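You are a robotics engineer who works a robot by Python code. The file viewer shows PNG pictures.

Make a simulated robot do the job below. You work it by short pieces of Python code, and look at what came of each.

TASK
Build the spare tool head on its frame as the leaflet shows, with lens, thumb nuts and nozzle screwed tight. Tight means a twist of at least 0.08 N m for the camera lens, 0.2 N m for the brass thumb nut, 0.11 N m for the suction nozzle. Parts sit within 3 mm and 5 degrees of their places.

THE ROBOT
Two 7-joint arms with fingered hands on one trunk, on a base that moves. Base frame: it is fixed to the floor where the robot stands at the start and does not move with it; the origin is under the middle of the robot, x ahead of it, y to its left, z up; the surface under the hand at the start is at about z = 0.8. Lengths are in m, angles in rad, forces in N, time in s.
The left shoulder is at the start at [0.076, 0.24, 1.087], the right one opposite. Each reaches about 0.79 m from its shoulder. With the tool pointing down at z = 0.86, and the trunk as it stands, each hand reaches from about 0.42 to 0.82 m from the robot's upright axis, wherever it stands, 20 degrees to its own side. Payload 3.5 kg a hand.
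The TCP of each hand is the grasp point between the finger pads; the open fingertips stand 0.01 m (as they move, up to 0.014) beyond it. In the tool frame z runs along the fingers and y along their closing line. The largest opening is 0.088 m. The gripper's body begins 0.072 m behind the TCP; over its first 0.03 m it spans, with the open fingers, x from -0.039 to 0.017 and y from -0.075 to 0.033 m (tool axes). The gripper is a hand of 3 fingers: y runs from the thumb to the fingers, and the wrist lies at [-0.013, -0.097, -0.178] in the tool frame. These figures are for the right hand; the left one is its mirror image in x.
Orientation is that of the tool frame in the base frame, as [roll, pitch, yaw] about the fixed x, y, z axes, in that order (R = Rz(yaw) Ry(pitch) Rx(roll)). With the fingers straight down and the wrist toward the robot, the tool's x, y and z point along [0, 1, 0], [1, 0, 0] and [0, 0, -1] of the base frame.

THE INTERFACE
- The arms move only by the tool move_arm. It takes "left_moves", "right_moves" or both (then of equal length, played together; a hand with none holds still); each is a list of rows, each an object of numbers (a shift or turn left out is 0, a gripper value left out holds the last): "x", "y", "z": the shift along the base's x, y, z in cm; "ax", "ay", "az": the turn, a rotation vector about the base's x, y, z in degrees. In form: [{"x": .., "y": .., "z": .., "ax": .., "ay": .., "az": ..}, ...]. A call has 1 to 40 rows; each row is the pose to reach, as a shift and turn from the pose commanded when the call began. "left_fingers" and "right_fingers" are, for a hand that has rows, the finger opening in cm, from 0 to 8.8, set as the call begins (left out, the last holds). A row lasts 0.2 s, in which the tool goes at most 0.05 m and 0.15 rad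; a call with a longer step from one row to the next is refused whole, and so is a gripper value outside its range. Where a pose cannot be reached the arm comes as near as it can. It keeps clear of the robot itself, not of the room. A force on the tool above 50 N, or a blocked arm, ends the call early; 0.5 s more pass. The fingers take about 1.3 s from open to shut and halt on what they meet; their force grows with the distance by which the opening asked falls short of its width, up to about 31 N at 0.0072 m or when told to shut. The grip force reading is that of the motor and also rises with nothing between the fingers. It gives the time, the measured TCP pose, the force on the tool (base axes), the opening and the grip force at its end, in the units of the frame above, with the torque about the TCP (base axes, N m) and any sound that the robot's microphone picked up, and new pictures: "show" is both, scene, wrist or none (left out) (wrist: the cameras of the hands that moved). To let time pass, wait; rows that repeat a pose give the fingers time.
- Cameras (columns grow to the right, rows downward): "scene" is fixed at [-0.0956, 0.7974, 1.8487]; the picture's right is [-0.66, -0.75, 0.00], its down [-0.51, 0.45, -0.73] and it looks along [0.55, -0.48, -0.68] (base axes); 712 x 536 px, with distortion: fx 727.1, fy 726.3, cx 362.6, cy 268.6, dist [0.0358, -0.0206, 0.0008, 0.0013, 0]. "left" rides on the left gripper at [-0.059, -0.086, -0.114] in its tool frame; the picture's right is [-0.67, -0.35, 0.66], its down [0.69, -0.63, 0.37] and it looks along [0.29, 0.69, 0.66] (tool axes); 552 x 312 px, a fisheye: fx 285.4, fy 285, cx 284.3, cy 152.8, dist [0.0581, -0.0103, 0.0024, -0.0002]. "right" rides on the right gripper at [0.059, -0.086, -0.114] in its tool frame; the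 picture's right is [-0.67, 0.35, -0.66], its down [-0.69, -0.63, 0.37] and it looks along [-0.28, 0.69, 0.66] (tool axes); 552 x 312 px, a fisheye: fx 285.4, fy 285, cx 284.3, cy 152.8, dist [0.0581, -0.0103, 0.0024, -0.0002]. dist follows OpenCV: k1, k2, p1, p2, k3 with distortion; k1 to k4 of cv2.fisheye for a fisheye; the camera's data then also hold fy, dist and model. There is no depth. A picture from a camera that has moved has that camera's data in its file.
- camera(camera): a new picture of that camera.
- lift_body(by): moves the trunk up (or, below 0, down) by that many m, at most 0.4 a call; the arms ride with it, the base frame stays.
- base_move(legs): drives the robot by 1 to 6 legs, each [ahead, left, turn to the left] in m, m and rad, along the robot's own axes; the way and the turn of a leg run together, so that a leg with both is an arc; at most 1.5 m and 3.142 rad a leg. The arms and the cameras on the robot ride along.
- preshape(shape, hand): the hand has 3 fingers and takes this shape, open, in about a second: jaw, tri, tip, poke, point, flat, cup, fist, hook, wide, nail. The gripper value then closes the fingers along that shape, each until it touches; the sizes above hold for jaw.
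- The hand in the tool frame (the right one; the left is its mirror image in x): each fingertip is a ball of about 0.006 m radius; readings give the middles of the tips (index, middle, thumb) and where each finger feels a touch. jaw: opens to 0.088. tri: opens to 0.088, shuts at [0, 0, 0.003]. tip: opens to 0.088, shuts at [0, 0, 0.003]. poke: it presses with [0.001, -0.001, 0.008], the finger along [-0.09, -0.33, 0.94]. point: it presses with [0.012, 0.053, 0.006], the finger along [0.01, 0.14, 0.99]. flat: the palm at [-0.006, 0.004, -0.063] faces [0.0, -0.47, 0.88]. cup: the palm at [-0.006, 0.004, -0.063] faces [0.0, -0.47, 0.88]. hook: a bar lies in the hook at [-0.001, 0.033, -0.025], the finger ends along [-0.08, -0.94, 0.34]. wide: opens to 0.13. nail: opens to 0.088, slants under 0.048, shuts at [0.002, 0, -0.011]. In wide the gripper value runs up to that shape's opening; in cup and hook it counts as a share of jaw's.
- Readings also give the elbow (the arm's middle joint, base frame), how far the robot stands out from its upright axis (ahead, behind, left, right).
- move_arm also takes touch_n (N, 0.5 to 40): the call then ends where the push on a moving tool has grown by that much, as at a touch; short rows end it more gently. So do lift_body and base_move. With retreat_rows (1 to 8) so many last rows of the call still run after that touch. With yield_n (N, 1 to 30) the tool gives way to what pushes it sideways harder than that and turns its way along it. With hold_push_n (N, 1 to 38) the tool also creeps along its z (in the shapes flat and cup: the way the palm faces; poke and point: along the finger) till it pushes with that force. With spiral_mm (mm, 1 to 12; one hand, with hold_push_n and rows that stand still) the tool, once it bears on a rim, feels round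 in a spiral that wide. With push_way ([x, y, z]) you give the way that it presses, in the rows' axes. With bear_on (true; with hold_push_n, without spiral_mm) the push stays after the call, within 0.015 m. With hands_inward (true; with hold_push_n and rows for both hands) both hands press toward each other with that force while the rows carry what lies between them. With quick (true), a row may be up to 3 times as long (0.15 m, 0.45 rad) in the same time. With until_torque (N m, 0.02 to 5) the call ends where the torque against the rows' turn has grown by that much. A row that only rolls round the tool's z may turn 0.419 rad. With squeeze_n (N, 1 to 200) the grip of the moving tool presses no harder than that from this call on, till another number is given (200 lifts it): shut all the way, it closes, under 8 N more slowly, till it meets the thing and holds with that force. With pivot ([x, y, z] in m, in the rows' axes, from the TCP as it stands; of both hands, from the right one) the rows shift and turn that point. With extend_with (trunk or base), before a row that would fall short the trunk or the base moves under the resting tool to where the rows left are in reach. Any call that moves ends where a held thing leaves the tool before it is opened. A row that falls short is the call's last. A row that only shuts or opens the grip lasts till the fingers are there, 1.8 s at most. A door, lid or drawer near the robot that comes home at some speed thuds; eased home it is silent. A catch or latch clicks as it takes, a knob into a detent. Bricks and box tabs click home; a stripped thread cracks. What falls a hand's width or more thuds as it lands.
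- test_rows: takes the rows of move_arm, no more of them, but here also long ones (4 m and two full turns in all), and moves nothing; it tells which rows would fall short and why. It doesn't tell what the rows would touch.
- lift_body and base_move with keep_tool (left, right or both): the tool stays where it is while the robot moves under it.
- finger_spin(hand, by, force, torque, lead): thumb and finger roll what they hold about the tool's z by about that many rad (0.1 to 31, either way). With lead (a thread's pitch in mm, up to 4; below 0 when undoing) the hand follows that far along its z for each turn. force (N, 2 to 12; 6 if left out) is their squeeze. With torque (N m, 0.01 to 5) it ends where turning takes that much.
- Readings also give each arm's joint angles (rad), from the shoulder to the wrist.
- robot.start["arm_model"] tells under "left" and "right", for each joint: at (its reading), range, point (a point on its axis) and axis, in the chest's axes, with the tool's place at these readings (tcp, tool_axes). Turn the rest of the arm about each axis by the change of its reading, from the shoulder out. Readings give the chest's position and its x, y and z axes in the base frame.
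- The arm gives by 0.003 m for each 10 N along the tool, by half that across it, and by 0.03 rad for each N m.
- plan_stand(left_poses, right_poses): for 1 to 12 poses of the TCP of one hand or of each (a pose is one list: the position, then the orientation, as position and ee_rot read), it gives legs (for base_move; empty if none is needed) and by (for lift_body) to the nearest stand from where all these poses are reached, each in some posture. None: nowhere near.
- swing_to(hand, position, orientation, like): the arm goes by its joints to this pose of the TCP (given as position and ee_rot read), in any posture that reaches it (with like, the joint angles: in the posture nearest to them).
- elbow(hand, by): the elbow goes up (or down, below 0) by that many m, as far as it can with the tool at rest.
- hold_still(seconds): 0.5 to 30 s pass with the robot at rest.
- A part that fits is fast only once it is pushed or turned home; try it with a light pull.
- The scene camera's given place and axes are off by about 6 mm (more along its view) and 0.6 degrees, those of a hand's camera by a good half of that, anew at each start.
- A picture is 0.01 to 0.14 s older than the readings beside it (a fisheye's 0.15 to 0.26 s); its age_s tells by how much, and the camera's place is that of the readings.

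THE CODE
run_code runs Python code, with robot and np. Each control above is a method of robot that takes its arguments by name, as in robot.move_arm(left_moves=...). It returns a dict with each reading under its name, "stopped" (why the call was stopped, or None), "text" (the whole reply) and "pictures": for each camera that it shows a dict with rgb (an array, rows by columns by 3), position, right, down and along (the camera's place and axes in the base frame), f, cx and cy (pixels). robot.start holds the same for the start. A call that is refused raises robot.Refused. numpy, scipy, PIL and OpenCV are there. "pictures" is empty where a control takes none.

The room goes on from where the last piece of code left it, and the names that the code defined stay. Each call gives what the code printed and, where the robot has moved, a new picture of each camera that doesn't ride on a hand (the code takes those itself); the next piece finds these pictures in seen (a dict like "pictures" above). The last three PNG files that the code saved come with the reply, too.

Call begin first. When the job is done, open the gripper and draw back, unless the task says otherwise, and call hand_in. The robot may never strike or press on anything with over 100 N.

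Request:
begin()

```text
The code runs in /workdir/runs/start0.
t: 0.0
left_position: [0.4259, 0.3668, 1.1126]
left_ee_rot: [3.141, 0.001, 1.573]
left_ft_force: [0.2, 0.2, 0.2]
left_moment: [0.01, 0.0, 0.01]
left_gripper_width: 0.0878
left_grasp_force: 0.0
left_shape: jaw
left_fingertips: [[-0.0055, 0.0498, 0.0009], [0.0085, 0.0497, 0.0032], [0.0009, -0.05, 0.0014]]
left_joint angles: [0.255, 1.77, 0.586, 2.066, 2.22, -1.803, 1.225]
left_elbow: [0.12, 0.53, 1.1623]
right_position: [0.4041, 0.0182, 1.1446]
right_ee_rot: [-3.139, -0.001, 1.571]
right_ft_force: [1.1, 0.7, 0.3]
right_moment: [-0.01, 0.02, 0.0]
right_gripper_width: 0.0875
right_grasp_force: 0.0
right_shape: jaw
right_fingertips: [[0.0056, 0.0495, 0.0026], [-0.0086, 0.0498, 0.0035], [0.0001, -0.0512, 0.001]]
right_joint angles: [2.505, 0.824, -1.421, 1.946, -2.014, 1.845, -2.059]
right_elbow: [0.299, -0.283, 1.3311]
trunk travel left (down, up): [-0.175, 0.28]
robot x, y, heading: [0.0013, -0.0001, -0.005]
stands out: [0.489, 0.23, 0.601, 0.334]
chest position: [0.0346, 0.0021, 1.0954]
chest axes: [[0.9782, -0.0003, -0.2077], [0.0, 1.0, -0.0014], [0.2077, 0.0014, 0.9782]]
at 0 s; pictures: scene
```

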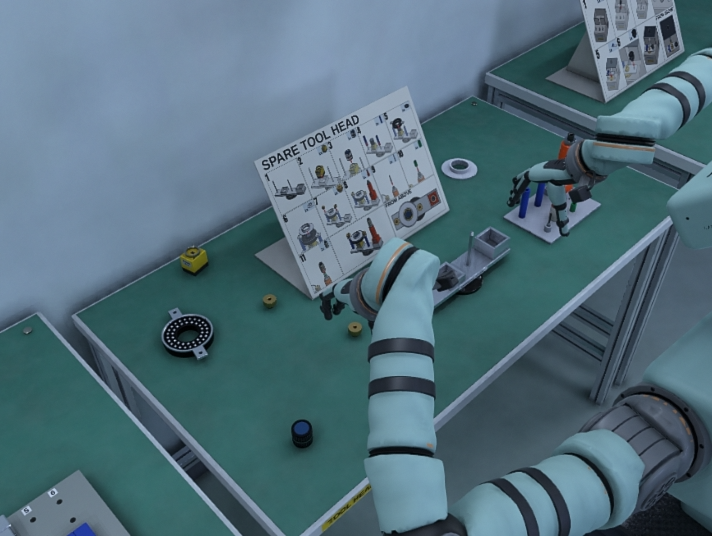

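```python
import numpy as np, cv2, time
from PIL import Image
print(robot.start.keys())
print(robot.start['arm_model'])
def save(name, rgb, s=1):
    im=Image.fromarray(np.asarray(rgb).astype(np.uint8))
    if s!=1: im=im.resize((int(im.width*s),int(im.height*s)),Image.LANCZOS)
    im.save(name)
r=robot.camera(camera='left'); print(r['text']); L=r['pictures']['left']
r=robot.camera(camera='right'); R=r['pictures']['right']
print({k:v for k,v in L.items() if k!='rgb'})
print({k:v for k,v in R.items() if k!='rgb'})
save('l.png',L['rgb'],2); save('r.png',R['rgb'],2)
S=robot.start['pictures']['scene']; save('s.png',S['rgb'],2)
print({k:v for k,v in S.items() if k!='rgb'})
```

```text
dict_keys(['stopped', 'text', 't', 'left_position', 'left_ee_rot', 'left_ft_force', 'left_moment', 'left_gripper_width', 'left_grasp_force', 'left_shape', 'left_fingertips', 'left_joint angles', 'left_elbow', 'right_position', 'right_ee_rot', 'right_ft_force', 'right_moment', 'right_gripper_width', 'right_grasp_force', 'right_shape', 'right_fingertips', 'right_joint angles', 'right_elbow', 'trunk travel left (down, up)', 'robot x, y, heading', 'stands out', 'chest position', 'chest axes', 'pictures', 'arm_model'])
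{'left': {'at': [0.25447, 1.77064, 0.58573, 2.06647, 2.22041, -1.80258, 1.22487], 'range': [[-1.15192, 2.96706], [-0.40143, 2.56563], [-2.56563, 2.56563], [0.03491, 2.51327], [-2.86234, 2.86234], [-2.86234, 2.86234], [-3.00197, 3.00197]], 'point': [[0.0366, 0.1715, 0.001], [0.0416, 0.2387, 0.0017], [0.0438, 0.3271, 0.02], [0.0682, 0.5286, 0.0838], [0.1305, 0.4951, 0.1486], [0.2421, 0.376, 0.2542], [0.2837, 0.3761, 0.2182]], 'axis': [[0.0011, -0.9549, -0.2969], [0.9671, -0.0745, 0.2432], [-0.0243, -0.9789, -0.203], [0.7456, 0.1175, -0.6559], [-0.5742, 0.6128, -0.543], [-0.9109, -0.2939, -0.2896], [-0.7564, -0.0021, 0.6541]], 'slides': [False, False, False, False, False, False, False], 'tcp': [0.3742, 0.3637, 0.1007], 'tool_axes': [[-0.001, 1.0, 0.0021], [0.9776, 0.0005, 0.2105], [0.2105, 0.0022, -0.9776]]}, 'right': {'at': [2.50507, 0.82292, -1.4207, 1.94639, -2.01428, 1.84499, -2.05914], 'range': [[-1.15192, 2.96706], [-0.40143, 2.56563], [-2.56563, 2.56563], [0.03491, 2.51327], [-2.86234, 2.86234], [-2.86234, 2.86234], [-3.00197, 3.00197]], 'point': [[0.0367, -0.1746, 0.0005], [0.0485, -0.2314, 0.0348], [0.0948, -0.256, 0.1083], [0.2079, -0.2856, 0.2861], [0.2209, -0.1917, 0.301], [0.2155, 0.0016, 0.2815], [0.2571, 0.0017, 0.2455]], 'axis': [[-0.0006, -0.9558, 0.2942], [0.8058, -0.1746, -0.5658], [0.5127, -0.2723, 0.8143], [-0.8411, 0.0311, 0.54], [-0.0277, 0.9946, -0.1005], [-0.1239, 0.4081, -0.9045], [0.7552, 0.0023, -0.6554]], 'slides': [False, False, False, False, False, False, False], 'tcp': [0.3474, 0.0148, 0.1279], 'tool_axes': [[-0.0011, 1.0, 0.0022], [0.978, 0.0007, 0.2087], [0.2087, 0.0023, -0.978]]}}
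taken
{'position': array([0.3394, 0.307 , 1.2261]), 'right': array([-0.3481, -0.6707, -0.6551]), 'down': array([-0.6307,  0.6845, -0.3656]), 'along': array([ 0.6935,  0.2859, -0.6613]), 'f': 285.4, 'cx': 284.3, 'cy': 152.8, 'fy': 285.0, 'dist': array([ 0.0581, -0.0103,  0.0024, -0.0002]), 'model': 'fisheye', 'age_s': 0.205}
{'position': array([0.3181, 0.0757, 1.2595]), 'right': array([ 0.3515, -0.6698,  0.6541]), 'down': array([-0.6298, -0.6861, -0.3642]), 'along': array([ 0.6928, -0.2839, -0.6629]), 'f': 285.4, 'cx': 284.3, 'cy': 152.8, 'fy': 285.0, 'dist': array([ 0.0581, -0.0103,  0.0024, -0.0002]), 'model': 'fisheye', 'age_s': 0.224}
{'position': array([-0.0956,  0.7974,  1.8487]), 'right': array([-0.6564, -0.7544,  0.    ]), 'down': array([-0.5149,  0.448 , -0.7308]), 'along': array([ 0.5514, -0.4797, -0.6825]), 'f': 727.1, 'cx': 362.6, 'cy': 268.6, 'fy': 726.3, 'dist': array([ 0.0358, -0.0206,  0.0008,  0.0013,  0.    ]), 'model': 'radial', 'age_s': 0.075}
at 0 s; pictures: l.png, r.png, s.png
```

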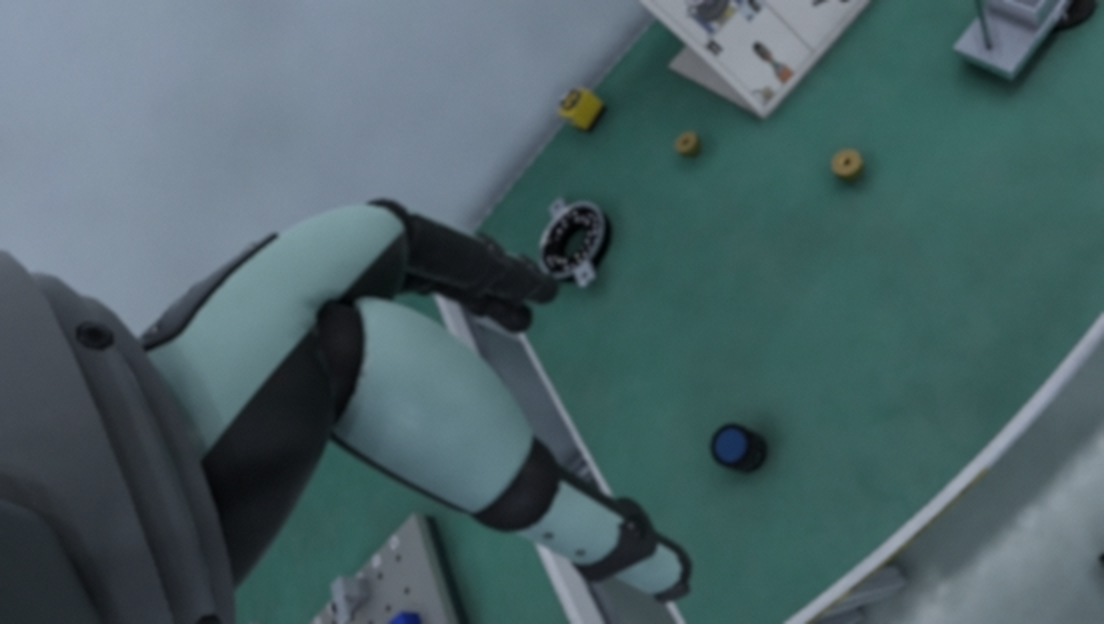

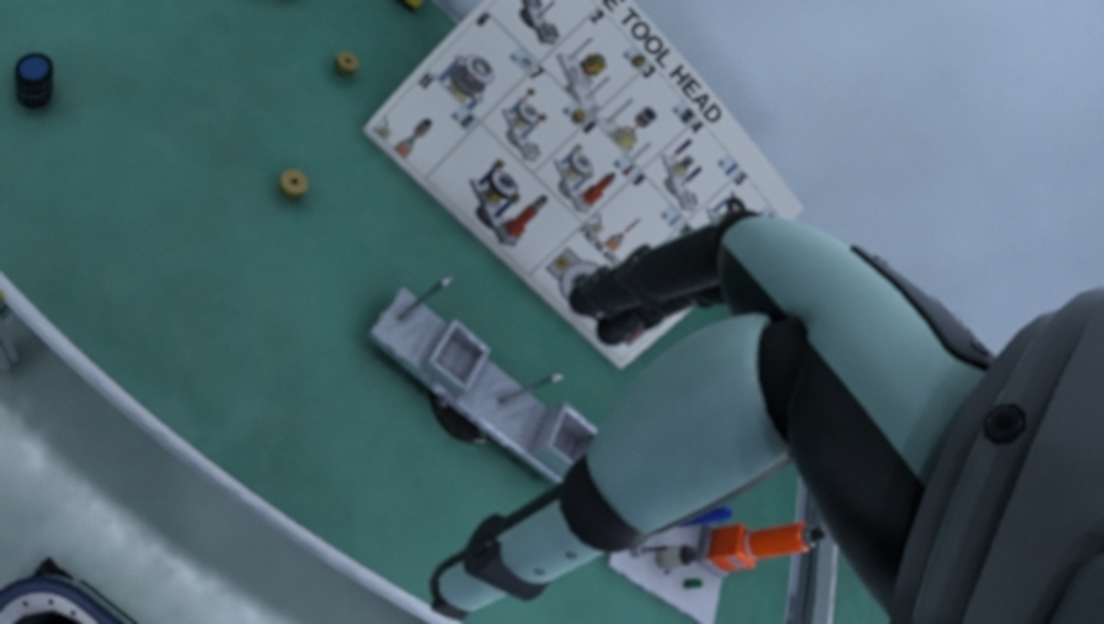

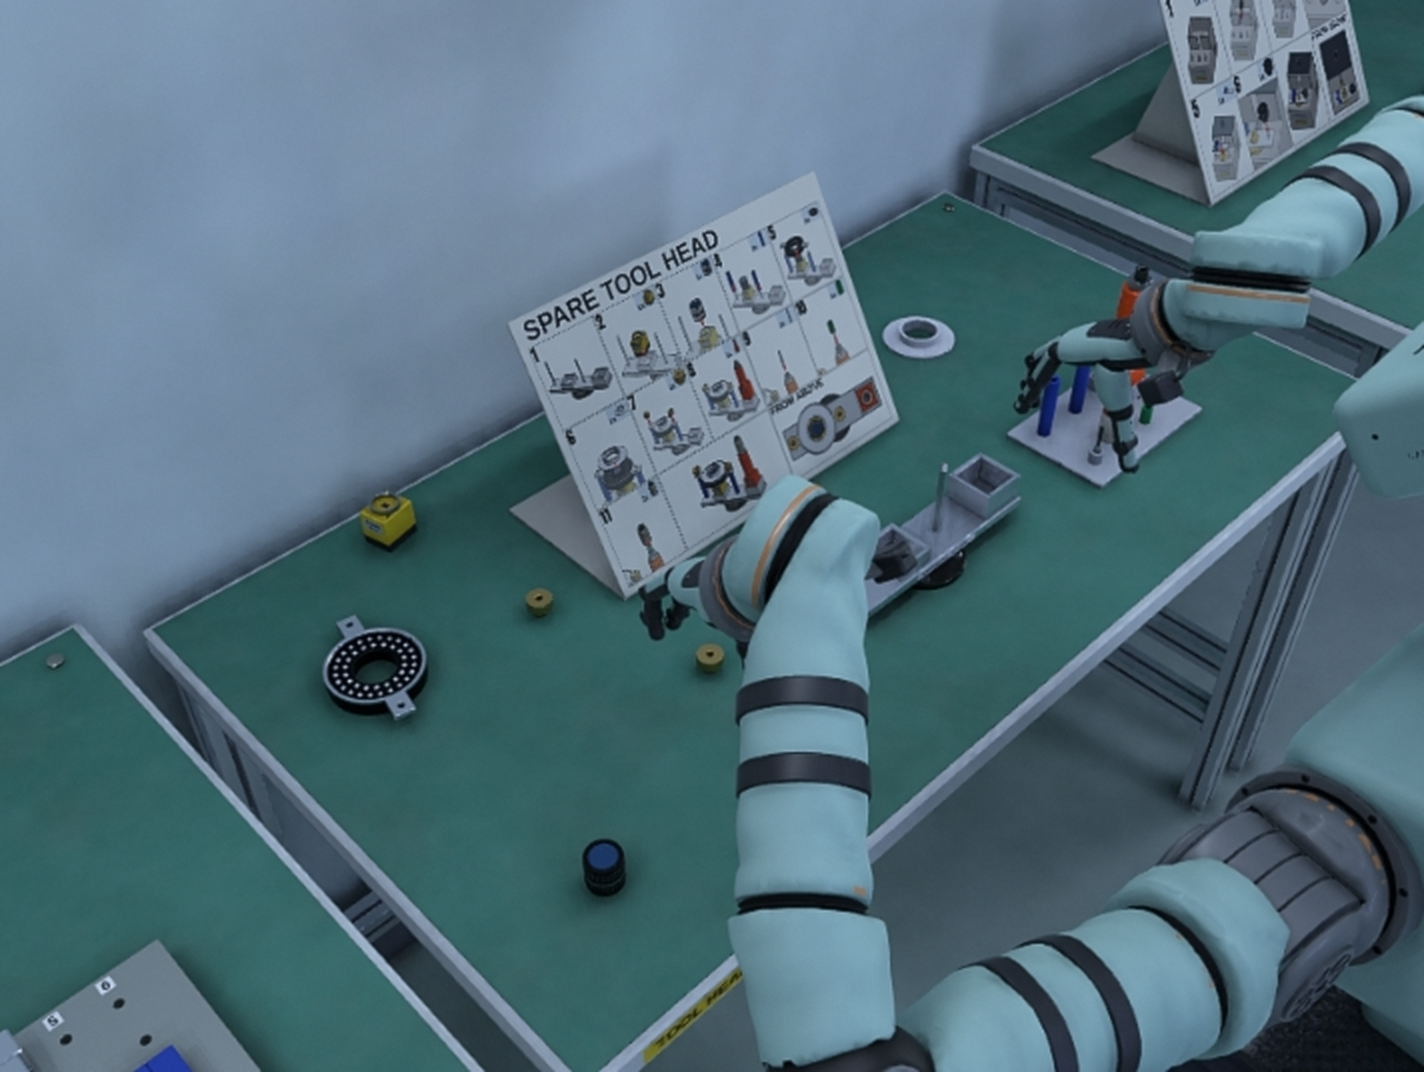

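```python
from scipy.spatial.transform import Rotation as Rot
def K(c): return np.array([[c['f'],0,c['cx']],[0,c.get('fy',c['f']),c['cy']],[0,0,1.]])
def Rc(c): return np.array([c['right'],c['down'],c['along']],float)  # base->cam
def ray(c,uv):
    uv=np.array(uv,float).reshape(-1,1,2)
    if c.get('model')=='fisheye':
        x=(uv[:,0,0]-c['cx'])/c['f']; y=(uv[:,0,1]-c['cy'])/c['fy']
        rd=np.hypot(x,y); th=rd.copy(); k=c['dist']
        for i in range(20):
            f=th*(1+k[0]*th**2+k[1]*th**4+k[2]*th**6+k[3]*th**8)-rd
            df=1+3*k[0]*th**2+5*k[1]*th**4+7*k[2]*th**6+9*k[3]*th**8
            th-=f/df
        s=np.sin(th)/np.maximum(rd,1e-9)
        d=np.stack([x*s,y*s,np.cos(th)],1)
    else:
        p=cv2.undistortPoints(uv,K(c),np.array(c['dist'],float)).reshape(-1,2)
        d=np.c_[p,np.ones(len(p))]; d/=np.linalg.norm(d,axis=1,keepdims=True)
    d=d@Rc(c)
    return d[0] if len(d)==1 else d
def proj(c,P):
    P=np.array(P,float); sh=P.shape; P=P.reshape(-1,3)
    q=(P-np.array(c['position']))@Rc(c).T
    k=c['dist']
    if c.get('model')=='fisheye':
        r=np.hypot(q[:,0],q[:,1]); th=np.arctan2(r,q[:,2])
        rd=th*(1+k[0]*th**2+k[1]*th**4+k[2]*th**6+k[3]*th**8)
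        s=rd/np.maximum(r,1e-12)
        uv=np.stack([c['cx']+c['f']*q[:,0]*s,c['cy']+c['fy']*q[:,1]*s],1)
    else:
        x=q[:,0]/q[:,2];y=q[:,1]/q[:,2];r2=x*x+y*y
        rad=1+k[0]*r2+k[1]*r2**2+k[4]*r2**3
        xd=x*rad+2*k[2]*x*y+k[3]*(r2+2*x*x); yd=y*rad+k[2]*(r2+2*y*y)+2*k[3]*x*y
        uv=np.stack([c['cx']+c['f']*xd,c['cy']+c['fy']*yd],1)
    return uv.reshape(sh[:-1]+(2,))
def onz(c,uv,z):
    d=ray(c,uv); p=np.array(c['position'])
    if d.ndim==1: return p+d*(z-p[2])/d[2]
    return p+d*((z-p[2])/d[:,2])[:,None]
def tri(obs):
    A=np.zeros((3,3));b=np.zeros(3);ls=[]
    for c,uv in obs:
        d=ray(c,uv);p=np.array(c['position']);M=np.eye(3)-np.outer(d,d);A+=M;b+=M@p;ls.append((M,p))
    x=np.linalg.solve(A,b)
    return x,[float(np.linalg.norm(M@(x-p))) for M,p in ls]
np.set_printoptions(precision=4,suppress=True,linewidth=160)
def h(u,v,s=2): return ((u+.5)/s-.5,(v+.5)/s-.5)
print('nut1',tri([(S,h(709,654)),(L,h(848,160)),(R,h(293,182))]))
print('nut2',tri([(S,h(539,598)),(L,h(686,142)),(R,h(346,61))]))
print('lens',tri([(S,h(603,855)),(L,h(731,443)),(R,h(34,68))]))
print('leaf BL',tri([(S,h(625,597)),(L,h(763,117)),(R,h(364,129))]))
print('leaf BR',tri([(S,h(899,420)),(R,h(622,367))]))
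print('leaf TR',tri([(S,h(813,173)),(R,h(803,210))]))
print('stud2 top',tri([(S,h(945,466)),(R,h(557,377))]))
for n,uv in dict(cam=(388,530),ring=(375,675),diff=(918,338),tray1=(1008,434),tray2=(1103,486),tray3=(1201,408),tBL=(145,632),tBR=(945,192),tFR=(1355,378),tFL=(603,1071)).items():
    print(n,onz(S,h(*uv),0.8))
```

```text
nut1 (array([0.6367, 0.1879, 0.8153]), [0.008407895769096698, 0.009659892326431047, 0.0015525808108768967])
nut2 (array([0.8006, 0.2689, 0.8192]), [0.006859020409905734, 0.009734220312342525, 0.004130052560449426])
lens (array([0.5113, 0.4124, 0.8304]), [0.007716189823076915, 0.008704079387627003, 0.0010220741077400922])
leaf BL (array([0.7603, 0.1948, 0.8035]), [0.008569017264575032, 0.01024616809627089, 0.003646785430189523])
leaf BR (array([ 0.7565, -0.2038,  0.8251]), [0.005685039531983335, 0.005685039531983376])
leaf TR (array([ 0.9126, -0.2046,  1.0639]), [0.00047182878708232893, 0.00047182878708228746])
stud2 top (array([ 0.5934, -0.0865,  0.9245]), [0.004746223835309164, 0.004746223835309127])
cam [0.9961 0.3229 0.8   ]
ring [0.8268 0.4404 0.8   ]
diff [ 0.869 -0.357  0.8  ]
tray1 [ 0.6712 -0.2968  0.8   ]
tray2 [ 0.5433 -0.3059  0.8   ]
tray3 [ 0.5561 -0.5017  0.8   ]
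tBL [1.0245 0.5808 0.8   ]
tBR [ 1.089  -0.6437  0.8   ]
tFR [ 0.4714 -0.6864  0.8   ]
tFL [0.3668 0.5184 0.8   ]
at 0 s; pictures: none, as the robot has not moved
```

```python
st=dict(robot.start)
def upd(r):
    global st
    for k,v in r.items():
        if k not in('pictures',): st[k]=v
    return r
def P(hand): return np.array(st[hand+'_position'],float)
def RM(hand): return Rot.from_euler('xyz',st[hand+'_ee_rot']).as_matrix()
R0=np.array([[0,1,0],[1,0,0],[0,0,-1.]]).T
def Rz(a): return Rot.from_euler('z',a,degrees=True).as_matrix()
def Ry(a): return Rot.from_euler('y',a,degrees=True).as_matrix()
def Rx(a): return Rot.from_euler('x',a,degrees=True).as_matrix()
def down(yaw=0): return Rz(yaw)@R0
def mkrows(dp,rv,step=0.03,astep=0.12,n=None):
    dp=np.array(dp,float); rv=np.array(rv,float)
    if n is None: n=max(1,int(np.ceil(max(np.linalg.norm(dp)/step,np.linalg.norm(rv)/astep))))
    rows=[]
    for i in range(1,n+1):
        a=dp*i/n*100; b=np.degrees(rv*i/n)
        rows.append(dict(x=float(a[0]),y=float(a[1]),z=float(a[2]),ax=float(b[0]),ay=float(b[1]),az=float(b[2])))
    return rows
def brief(r,hand):
    R=RM(hand)
    print(f"[{r.get('t')}] {hand} p={P(hand)} yaw={np.degrees(np.arctan2(R[1,1],R[0,1])):.1f} zax={R[:,2]} F={r.get(hand+'_ft_force')} M={r.get(hand+'_moment')} w={r.get(hand+'_gripper_width')} g={r.get(hand+'_grasp_force')} stop={r.get('stopped')}")
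    known=('t:','left_','right_','trunk','robot x','stands','chest')
    for l in r['text'].split('\n'):
        if l and (not l.startswith(known) or 'touch' in l or 'feel' in l): print('   >',l)
def mv(hand,rows,fingers=None,quiet=False,**kw):
    a={hand+'_moves':rows}
    if fingers is not None: a[hand+'_fingers']=fingers
    r=upd(robot.move_arm(**a,**kw))
    if not quiet: brief(r,hand)
    return r
def delta(hand,p=None,R=None):
    dp=np.zeros(3) if p is None else np.array(p,float)-P(hand)
    rv=np.zeros(3) if R is None else Rot.from_matrix(R@RM(hand).T).as_rotvec()
    return dp,rv
def goto(hand,p=None,R=None,step=0.03,astep=0.12,fingers=None,**kw):
    dp,rv=delta(hand,p,R)
    return mv(hand,mkrows(dp,rv,step,astep),fingers,**kw)
def rel(hand,dp=(0,0,0),rv=(0,0,0),step=0.03,astep=0.12,fingers=None,n=None,**kw):
    return mv(hand,mkrows(dp,np.radians(rv),step,astep,n),fingers,**kw)
def test(hand,p=None,R=None):
    dp,rv=delta(hand,p,R)
    r=robot.test_rows(**{hand+'_moves':mkrows(dp,rv)})
    print(r['text']); return r
def cam(name):
    return robot.camera(camera=name)['pictures'][name]
test('right',[0.62,-0.05,1.0],down(0))
test('left',[0.62,0.25,1.0],down(0))
```

```text
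every row is in reach
right fingertips at the last pose, as now bent (base frame): [[0.668, -0.046, 1.0], [0.669, -0.06, 0.999], [0.569, -0.051, 1.001]]
every row is in reach
left fingertips at the last pose, as now bent (base frame): [[0.667, 0.244, 0.999], [0.668, 0.258, 0.998], [0.568, 0.249, 1.0]]
at 0 s; pictures: scene
```

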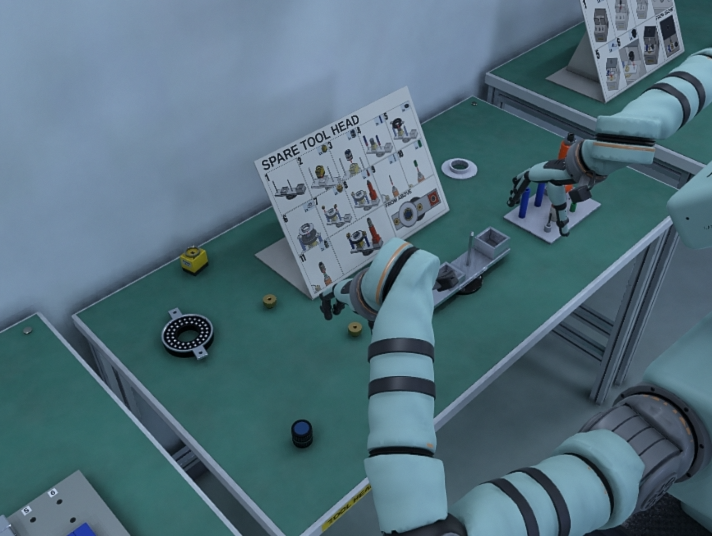

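```python
r=goto('right',[0.68,-0.08,1.01],down(0))
c=cam('right'); C1=c
save('r.png',c['rgb'],2)
def rect(c,o,ux,uy,w,hh,res):
    xs=np.arange(0,w,res); ys=np.arange(0,hh,res)
    X,Y=np.meshgrid(xs,ys)
    Pw=np.array(o)+X[...,None]*np.array(ux)+Y[...,None]*np.array(uy)
    uv=proj(c,Pw).astype(np.float32)
    return cv2.remap(np.asarray(c['rgb']),uv[...,0],uv[...,1],cv2.INTER_CUBIC)
LO=np.array([0.915,0.21,1.075]); LU=np.array([0,-1.,0]); LV=np.array([-0.155,0,-0.265]); LV/=np.linalg.norm(LV)
save('leaf.png',rect(c,LO,LU,LV,0.43,0.32,0.0003))
```

```text
[3.4] right p=[ 0.6823 -0.0825  1.0098] yaw=0.0 zax=[ 0.0016 -0.004  -1.    ] F=[0.0, -0.5, 0.8] M=[0.02, 0.0, -0.02] w=0.0876 g=0.0 stop=None
   > right joints allow a turn about the tool's z of: [1.047, -0.349]
at 3 s; pictures: scene, r.png, leaf.png
```

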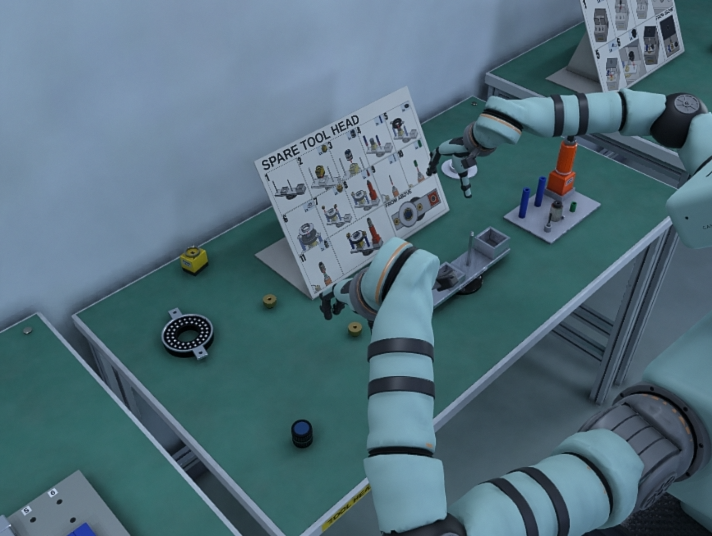

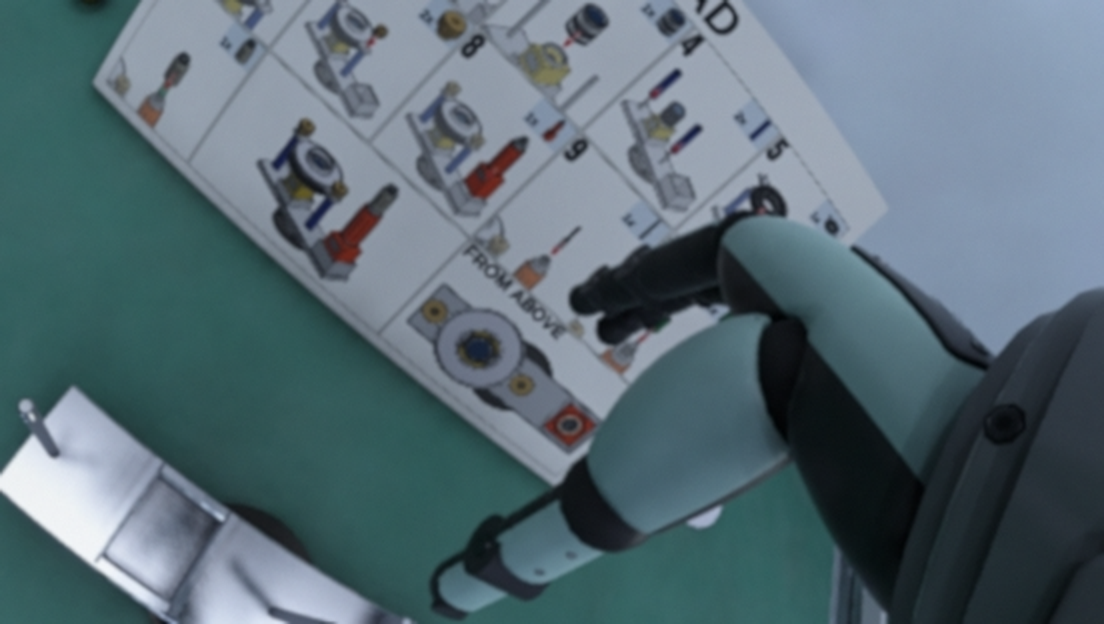

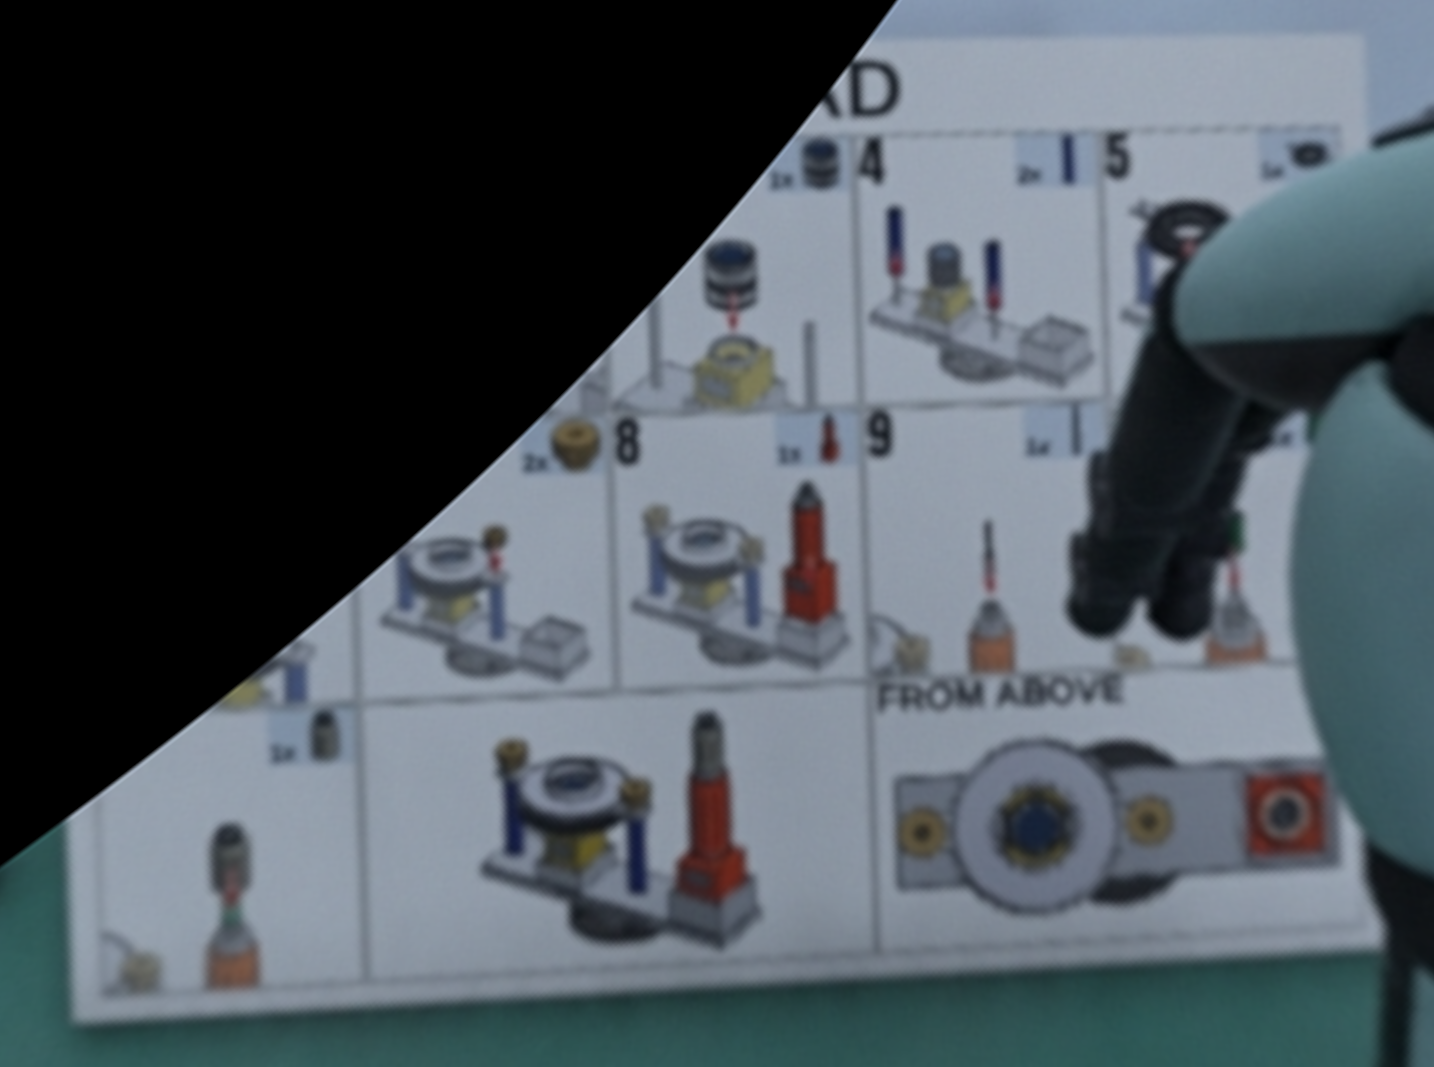

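```python
def camavg(name,n=4):
    cs=[cam(name) for i in range(n)]
    c=dict(cs[-1]); c['rgb']=np.mean([np.asarray(x['rgb'],float) for x in cs],0).astype(np.float32)
    c['tcp']=P(name) if name!='scene' else None
    c['R']=RM(name) if name!='scene' else None
    return c
def deconv(img,sig=1.2,lam=0.01):
    img=np.asarray(img,np.float32); pad=16
    im=cv2.copyMakeBorder(img,pad,pad,pad,pad,cv2.BORDER_REFLECT)
    H,W=im.shape[:2]
    fy=np.fft.fftfreq(H)[:,None]; fx=np.fft.rfftfreq(W)[None,:]
    G=np.exp(-2*np.pi**2*sig**2*(fx**2+fy**2))
    Wn=G*(1+lam)/(G*G+lam)
    out=np.stack([np.fft.irfft2(np.fft.rfft2(im[...,k])*Wn,s=(H,W)) for k in range(3)],-1)
    return out[pad:-pad,pad:-pad].astype(np.float32)
def sharp(c,sig=1.1,lam=0.02,gain=1.3):
    d=dict(c); d['rgb']=np.clip(deconv(c['rgb'],sig,lam)*gain,0,255); return d
def save(name, rgb, s=1):
    im=Image.fromarray(np.clip(np.asarray(rgb),0,255).astype(np.uint8))
    if s!=1: im=im.resize((int(im.width*s),int(im.height*s)),Image.LANCZOS)
    im.save(name)
r=goto('right',[0.73,0.0,1.06],down(15))
c=camavg('right'); C2=c
print(st['t'])
save('r.png',c['rgb'],2)
save('leaf.png',rect(sharp(c),LO,LU,LV,0.43,0.32,0.0003))
```

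```text
[4.7] right p=[ 0.721  -0.0125  1.0553] yaw=12.8 zax=[ 0.0037  0.009  -1.    ] F=[0.1, 0.3, 0.0] M=[-0.02, 0.02, 0.01] w=0.0876 g=0.1 stop=None
   > right hand out of reach, approached as far as the arm can: row 4 (row 4: joint 7 at its end (1 is at the shoulder); short by 0.017 m and 0.052 rad)
   > right joints allow a turn about the tool's z of: [0.524, 0.0]
4.7
at 5 s; pictures: scene, r.png, leaf.png
```

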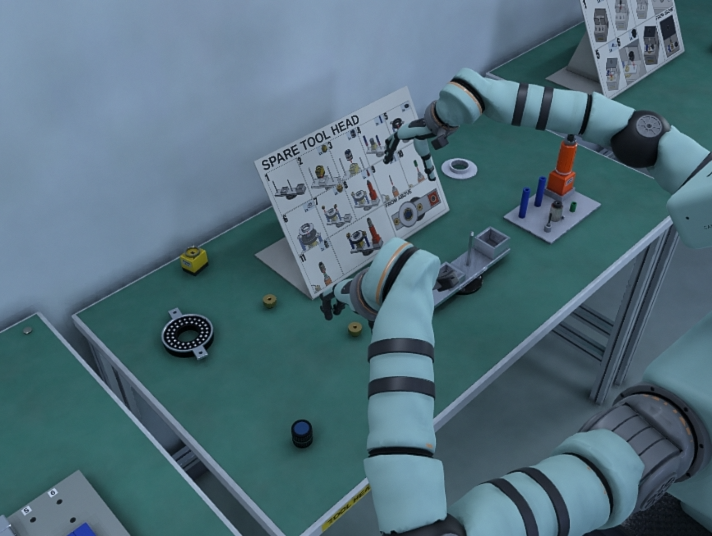

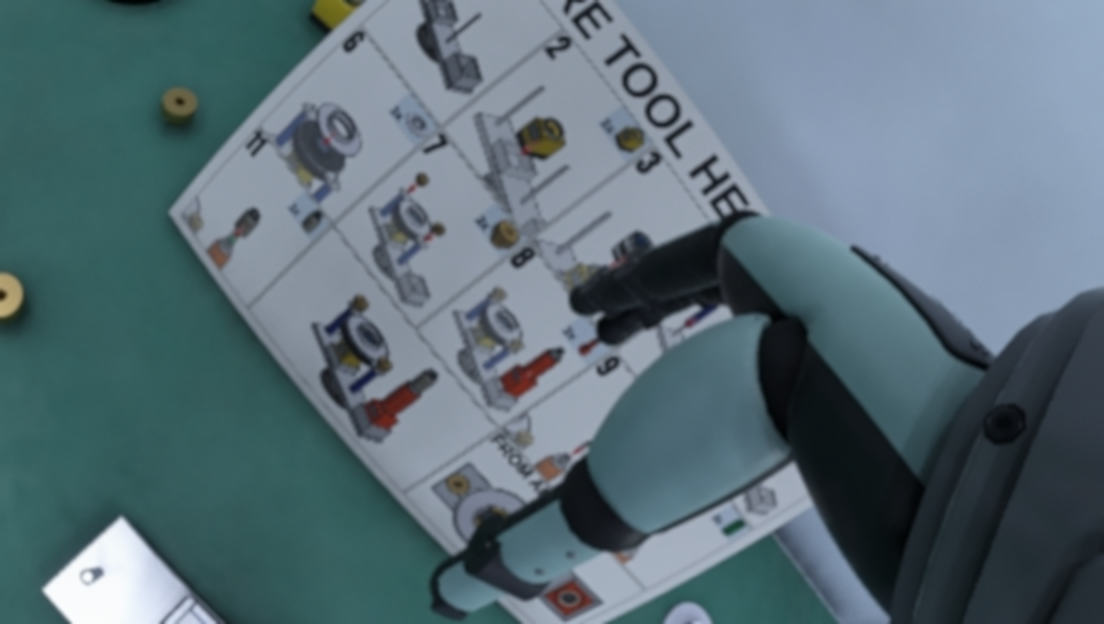

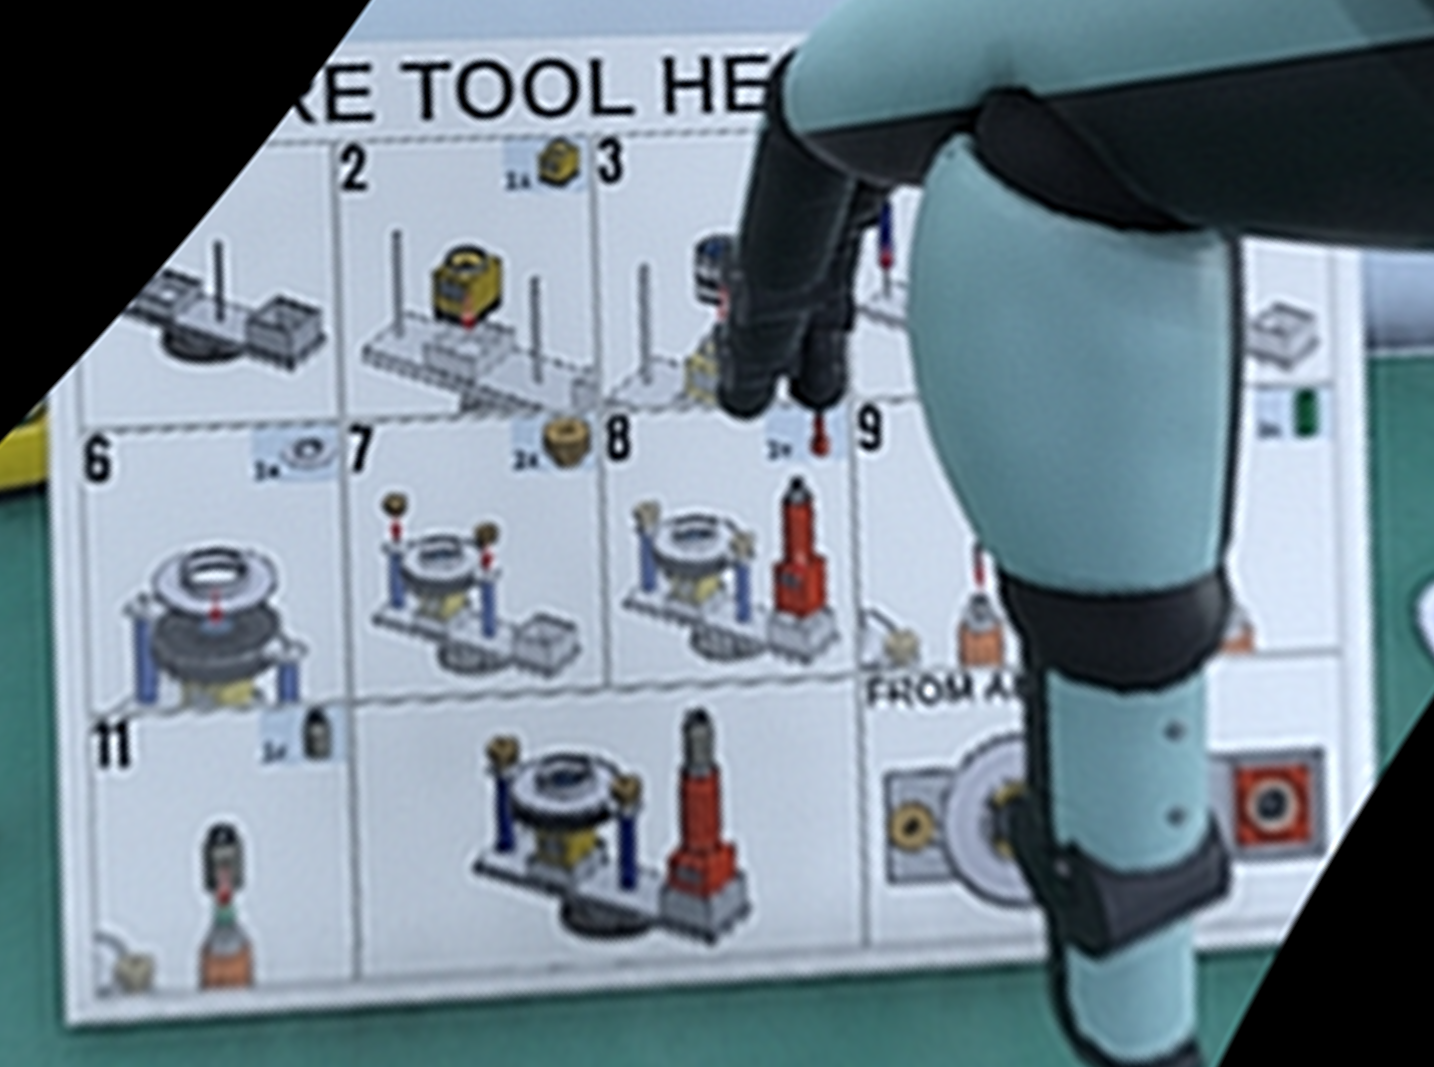

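```python
BL,e=tri([(C1,h(93,83)),(C2,h(168,211)),(R,h(364,129))]); print(BL,e)
print(tri([(C1,h(569,425)),(C2,h(568,599))]))
print(tri([(C1,h(576,149)),(C2,h(608,366))]))
print(tri([(C1,h(887,209)),(R,h(803,210))]))
print(tri([(C1,h(25,405)),(C2,h(88,576)),(R,h(447,281))]))
r=goto('right',[0.745,-0.20,1.0],down(0))
c=camavg('right'); C3=c
save('r.png',c['rgb'],2)
save('leaf.png',rect(sharp(c),LO+LU*0.15,LU,LV,0.28,0.32,0.00025))
```

```text
[0.7641 0.1934 0.8005] [0.0014054380417130499, 0.0013956652279535331, 0.002068204526305842]
(array([ 0.8003, -0.1815,  0.8525]), [0.0005965017402861716, 0.0005965017402863361])
(array([ 0.8595, -0.0545,  0.9565]), [0.00040607284758236903, 0.00040607284758237554])
(array([ 0.9303, -0.2117,  1.0601]), [0.001943753689203432, 0.0019437536892036424])
(array([0.6044, 0.0298, 0.9115]), [0.0026824733180284503, 0.0004997712625289177, 0.0022972028186304455])
[6.6] right p=[ 0.7434 -0.2     1.0013] yaw=-0.2 zax=[-0.0046 -0.004  -1.    ] F=[0.2, -0.1, 0.8] M=[0.02, 0.0, -0.03] w=0.0876 g=0.0 stop=None
   > right joints allow a turn about the tool's z of: [0.873, 0.0]
at 7 s; pictures: scene, r.png, leaf.png
```

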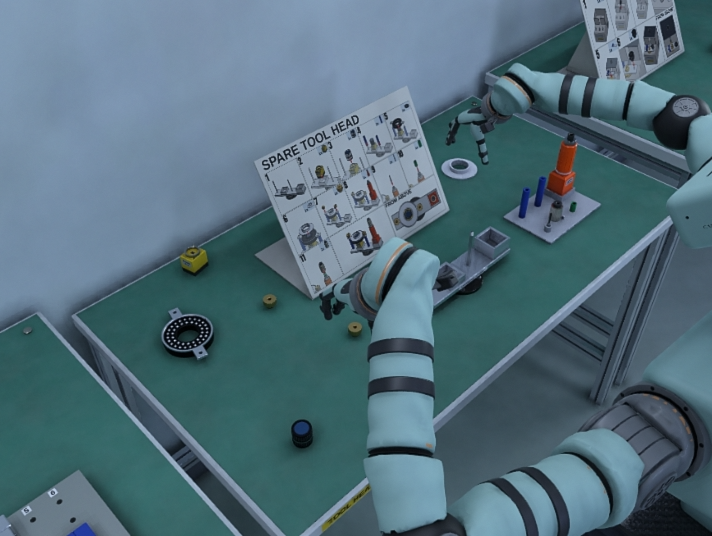

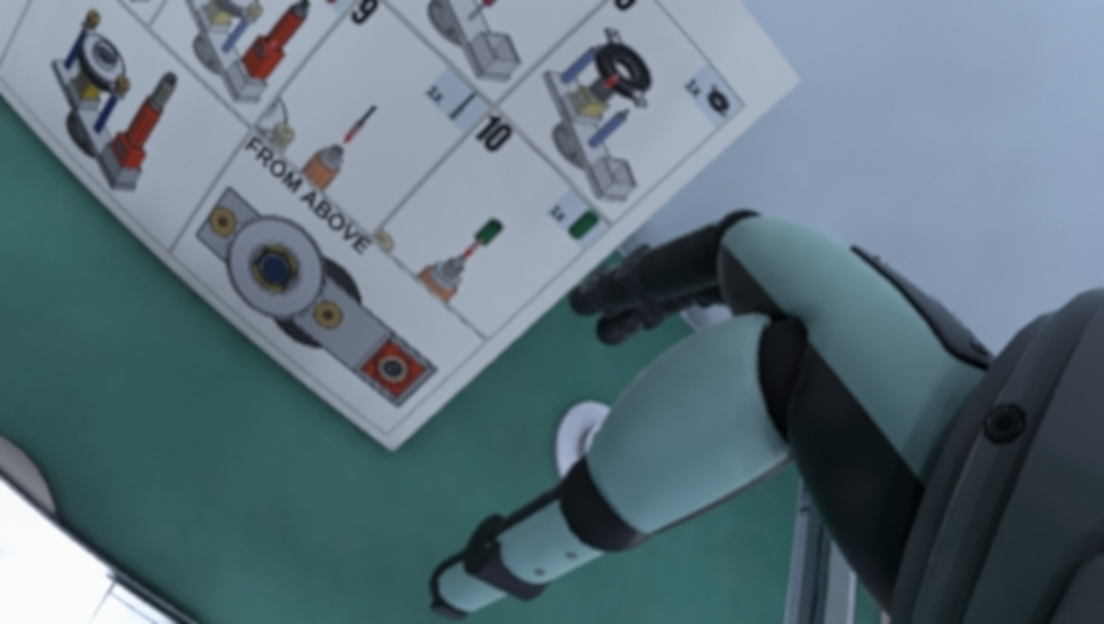

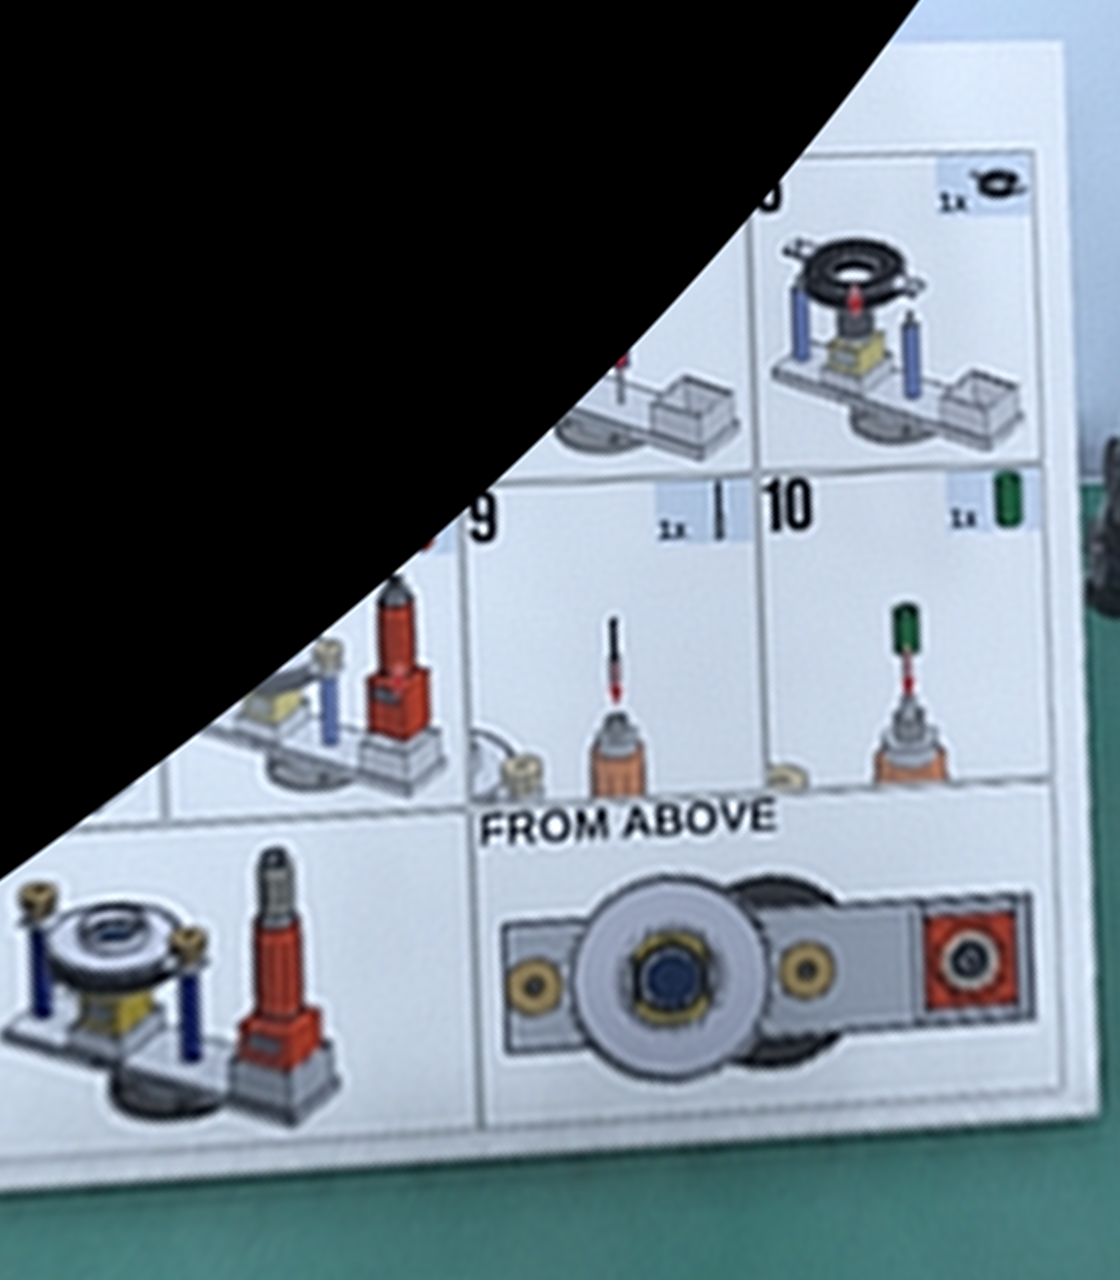

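```python
r=goto('right',[0.66,-0.3,1.06],down(-10))
r=goto('right',[0.55,-0.47,1.04],down(-20))
c=camavg('right'); C4=c
save('r.png',sharp(c)['rgb'],2.5)
Sx=camavg('scene'); S1=Sx
save('s.png',Sx['rgb'][120:320,420:620],5)
```

```text
[8.1] right p=[ 0.6584 -0.3007  1.0591] yaw=-9.8 zax=[ 0.0037  0.0004 -1.    ] F=[0.4, 0.5, 0.5] M=[0.02, 0.0, -0.02] w=0.0876 g=0.1 stop=None
   > right joints allow a turn about the tool's z of: [1.571, -0.175]
[10.0] right p=[ 0.5518 -0.4703  1.0382] yaw=-20.3 zax=[ 0.0043 -0.0016 -1.    ] F=[0.5, -0.5, -0.1] M=[0.02, 0.01, 0.02] w=0.0876 g=0.0 stop=None
   > right joints allow a turn about the tool's z of: [2.269, -0.175]
at 10 s; pictures: scene, r.png, s.png
```

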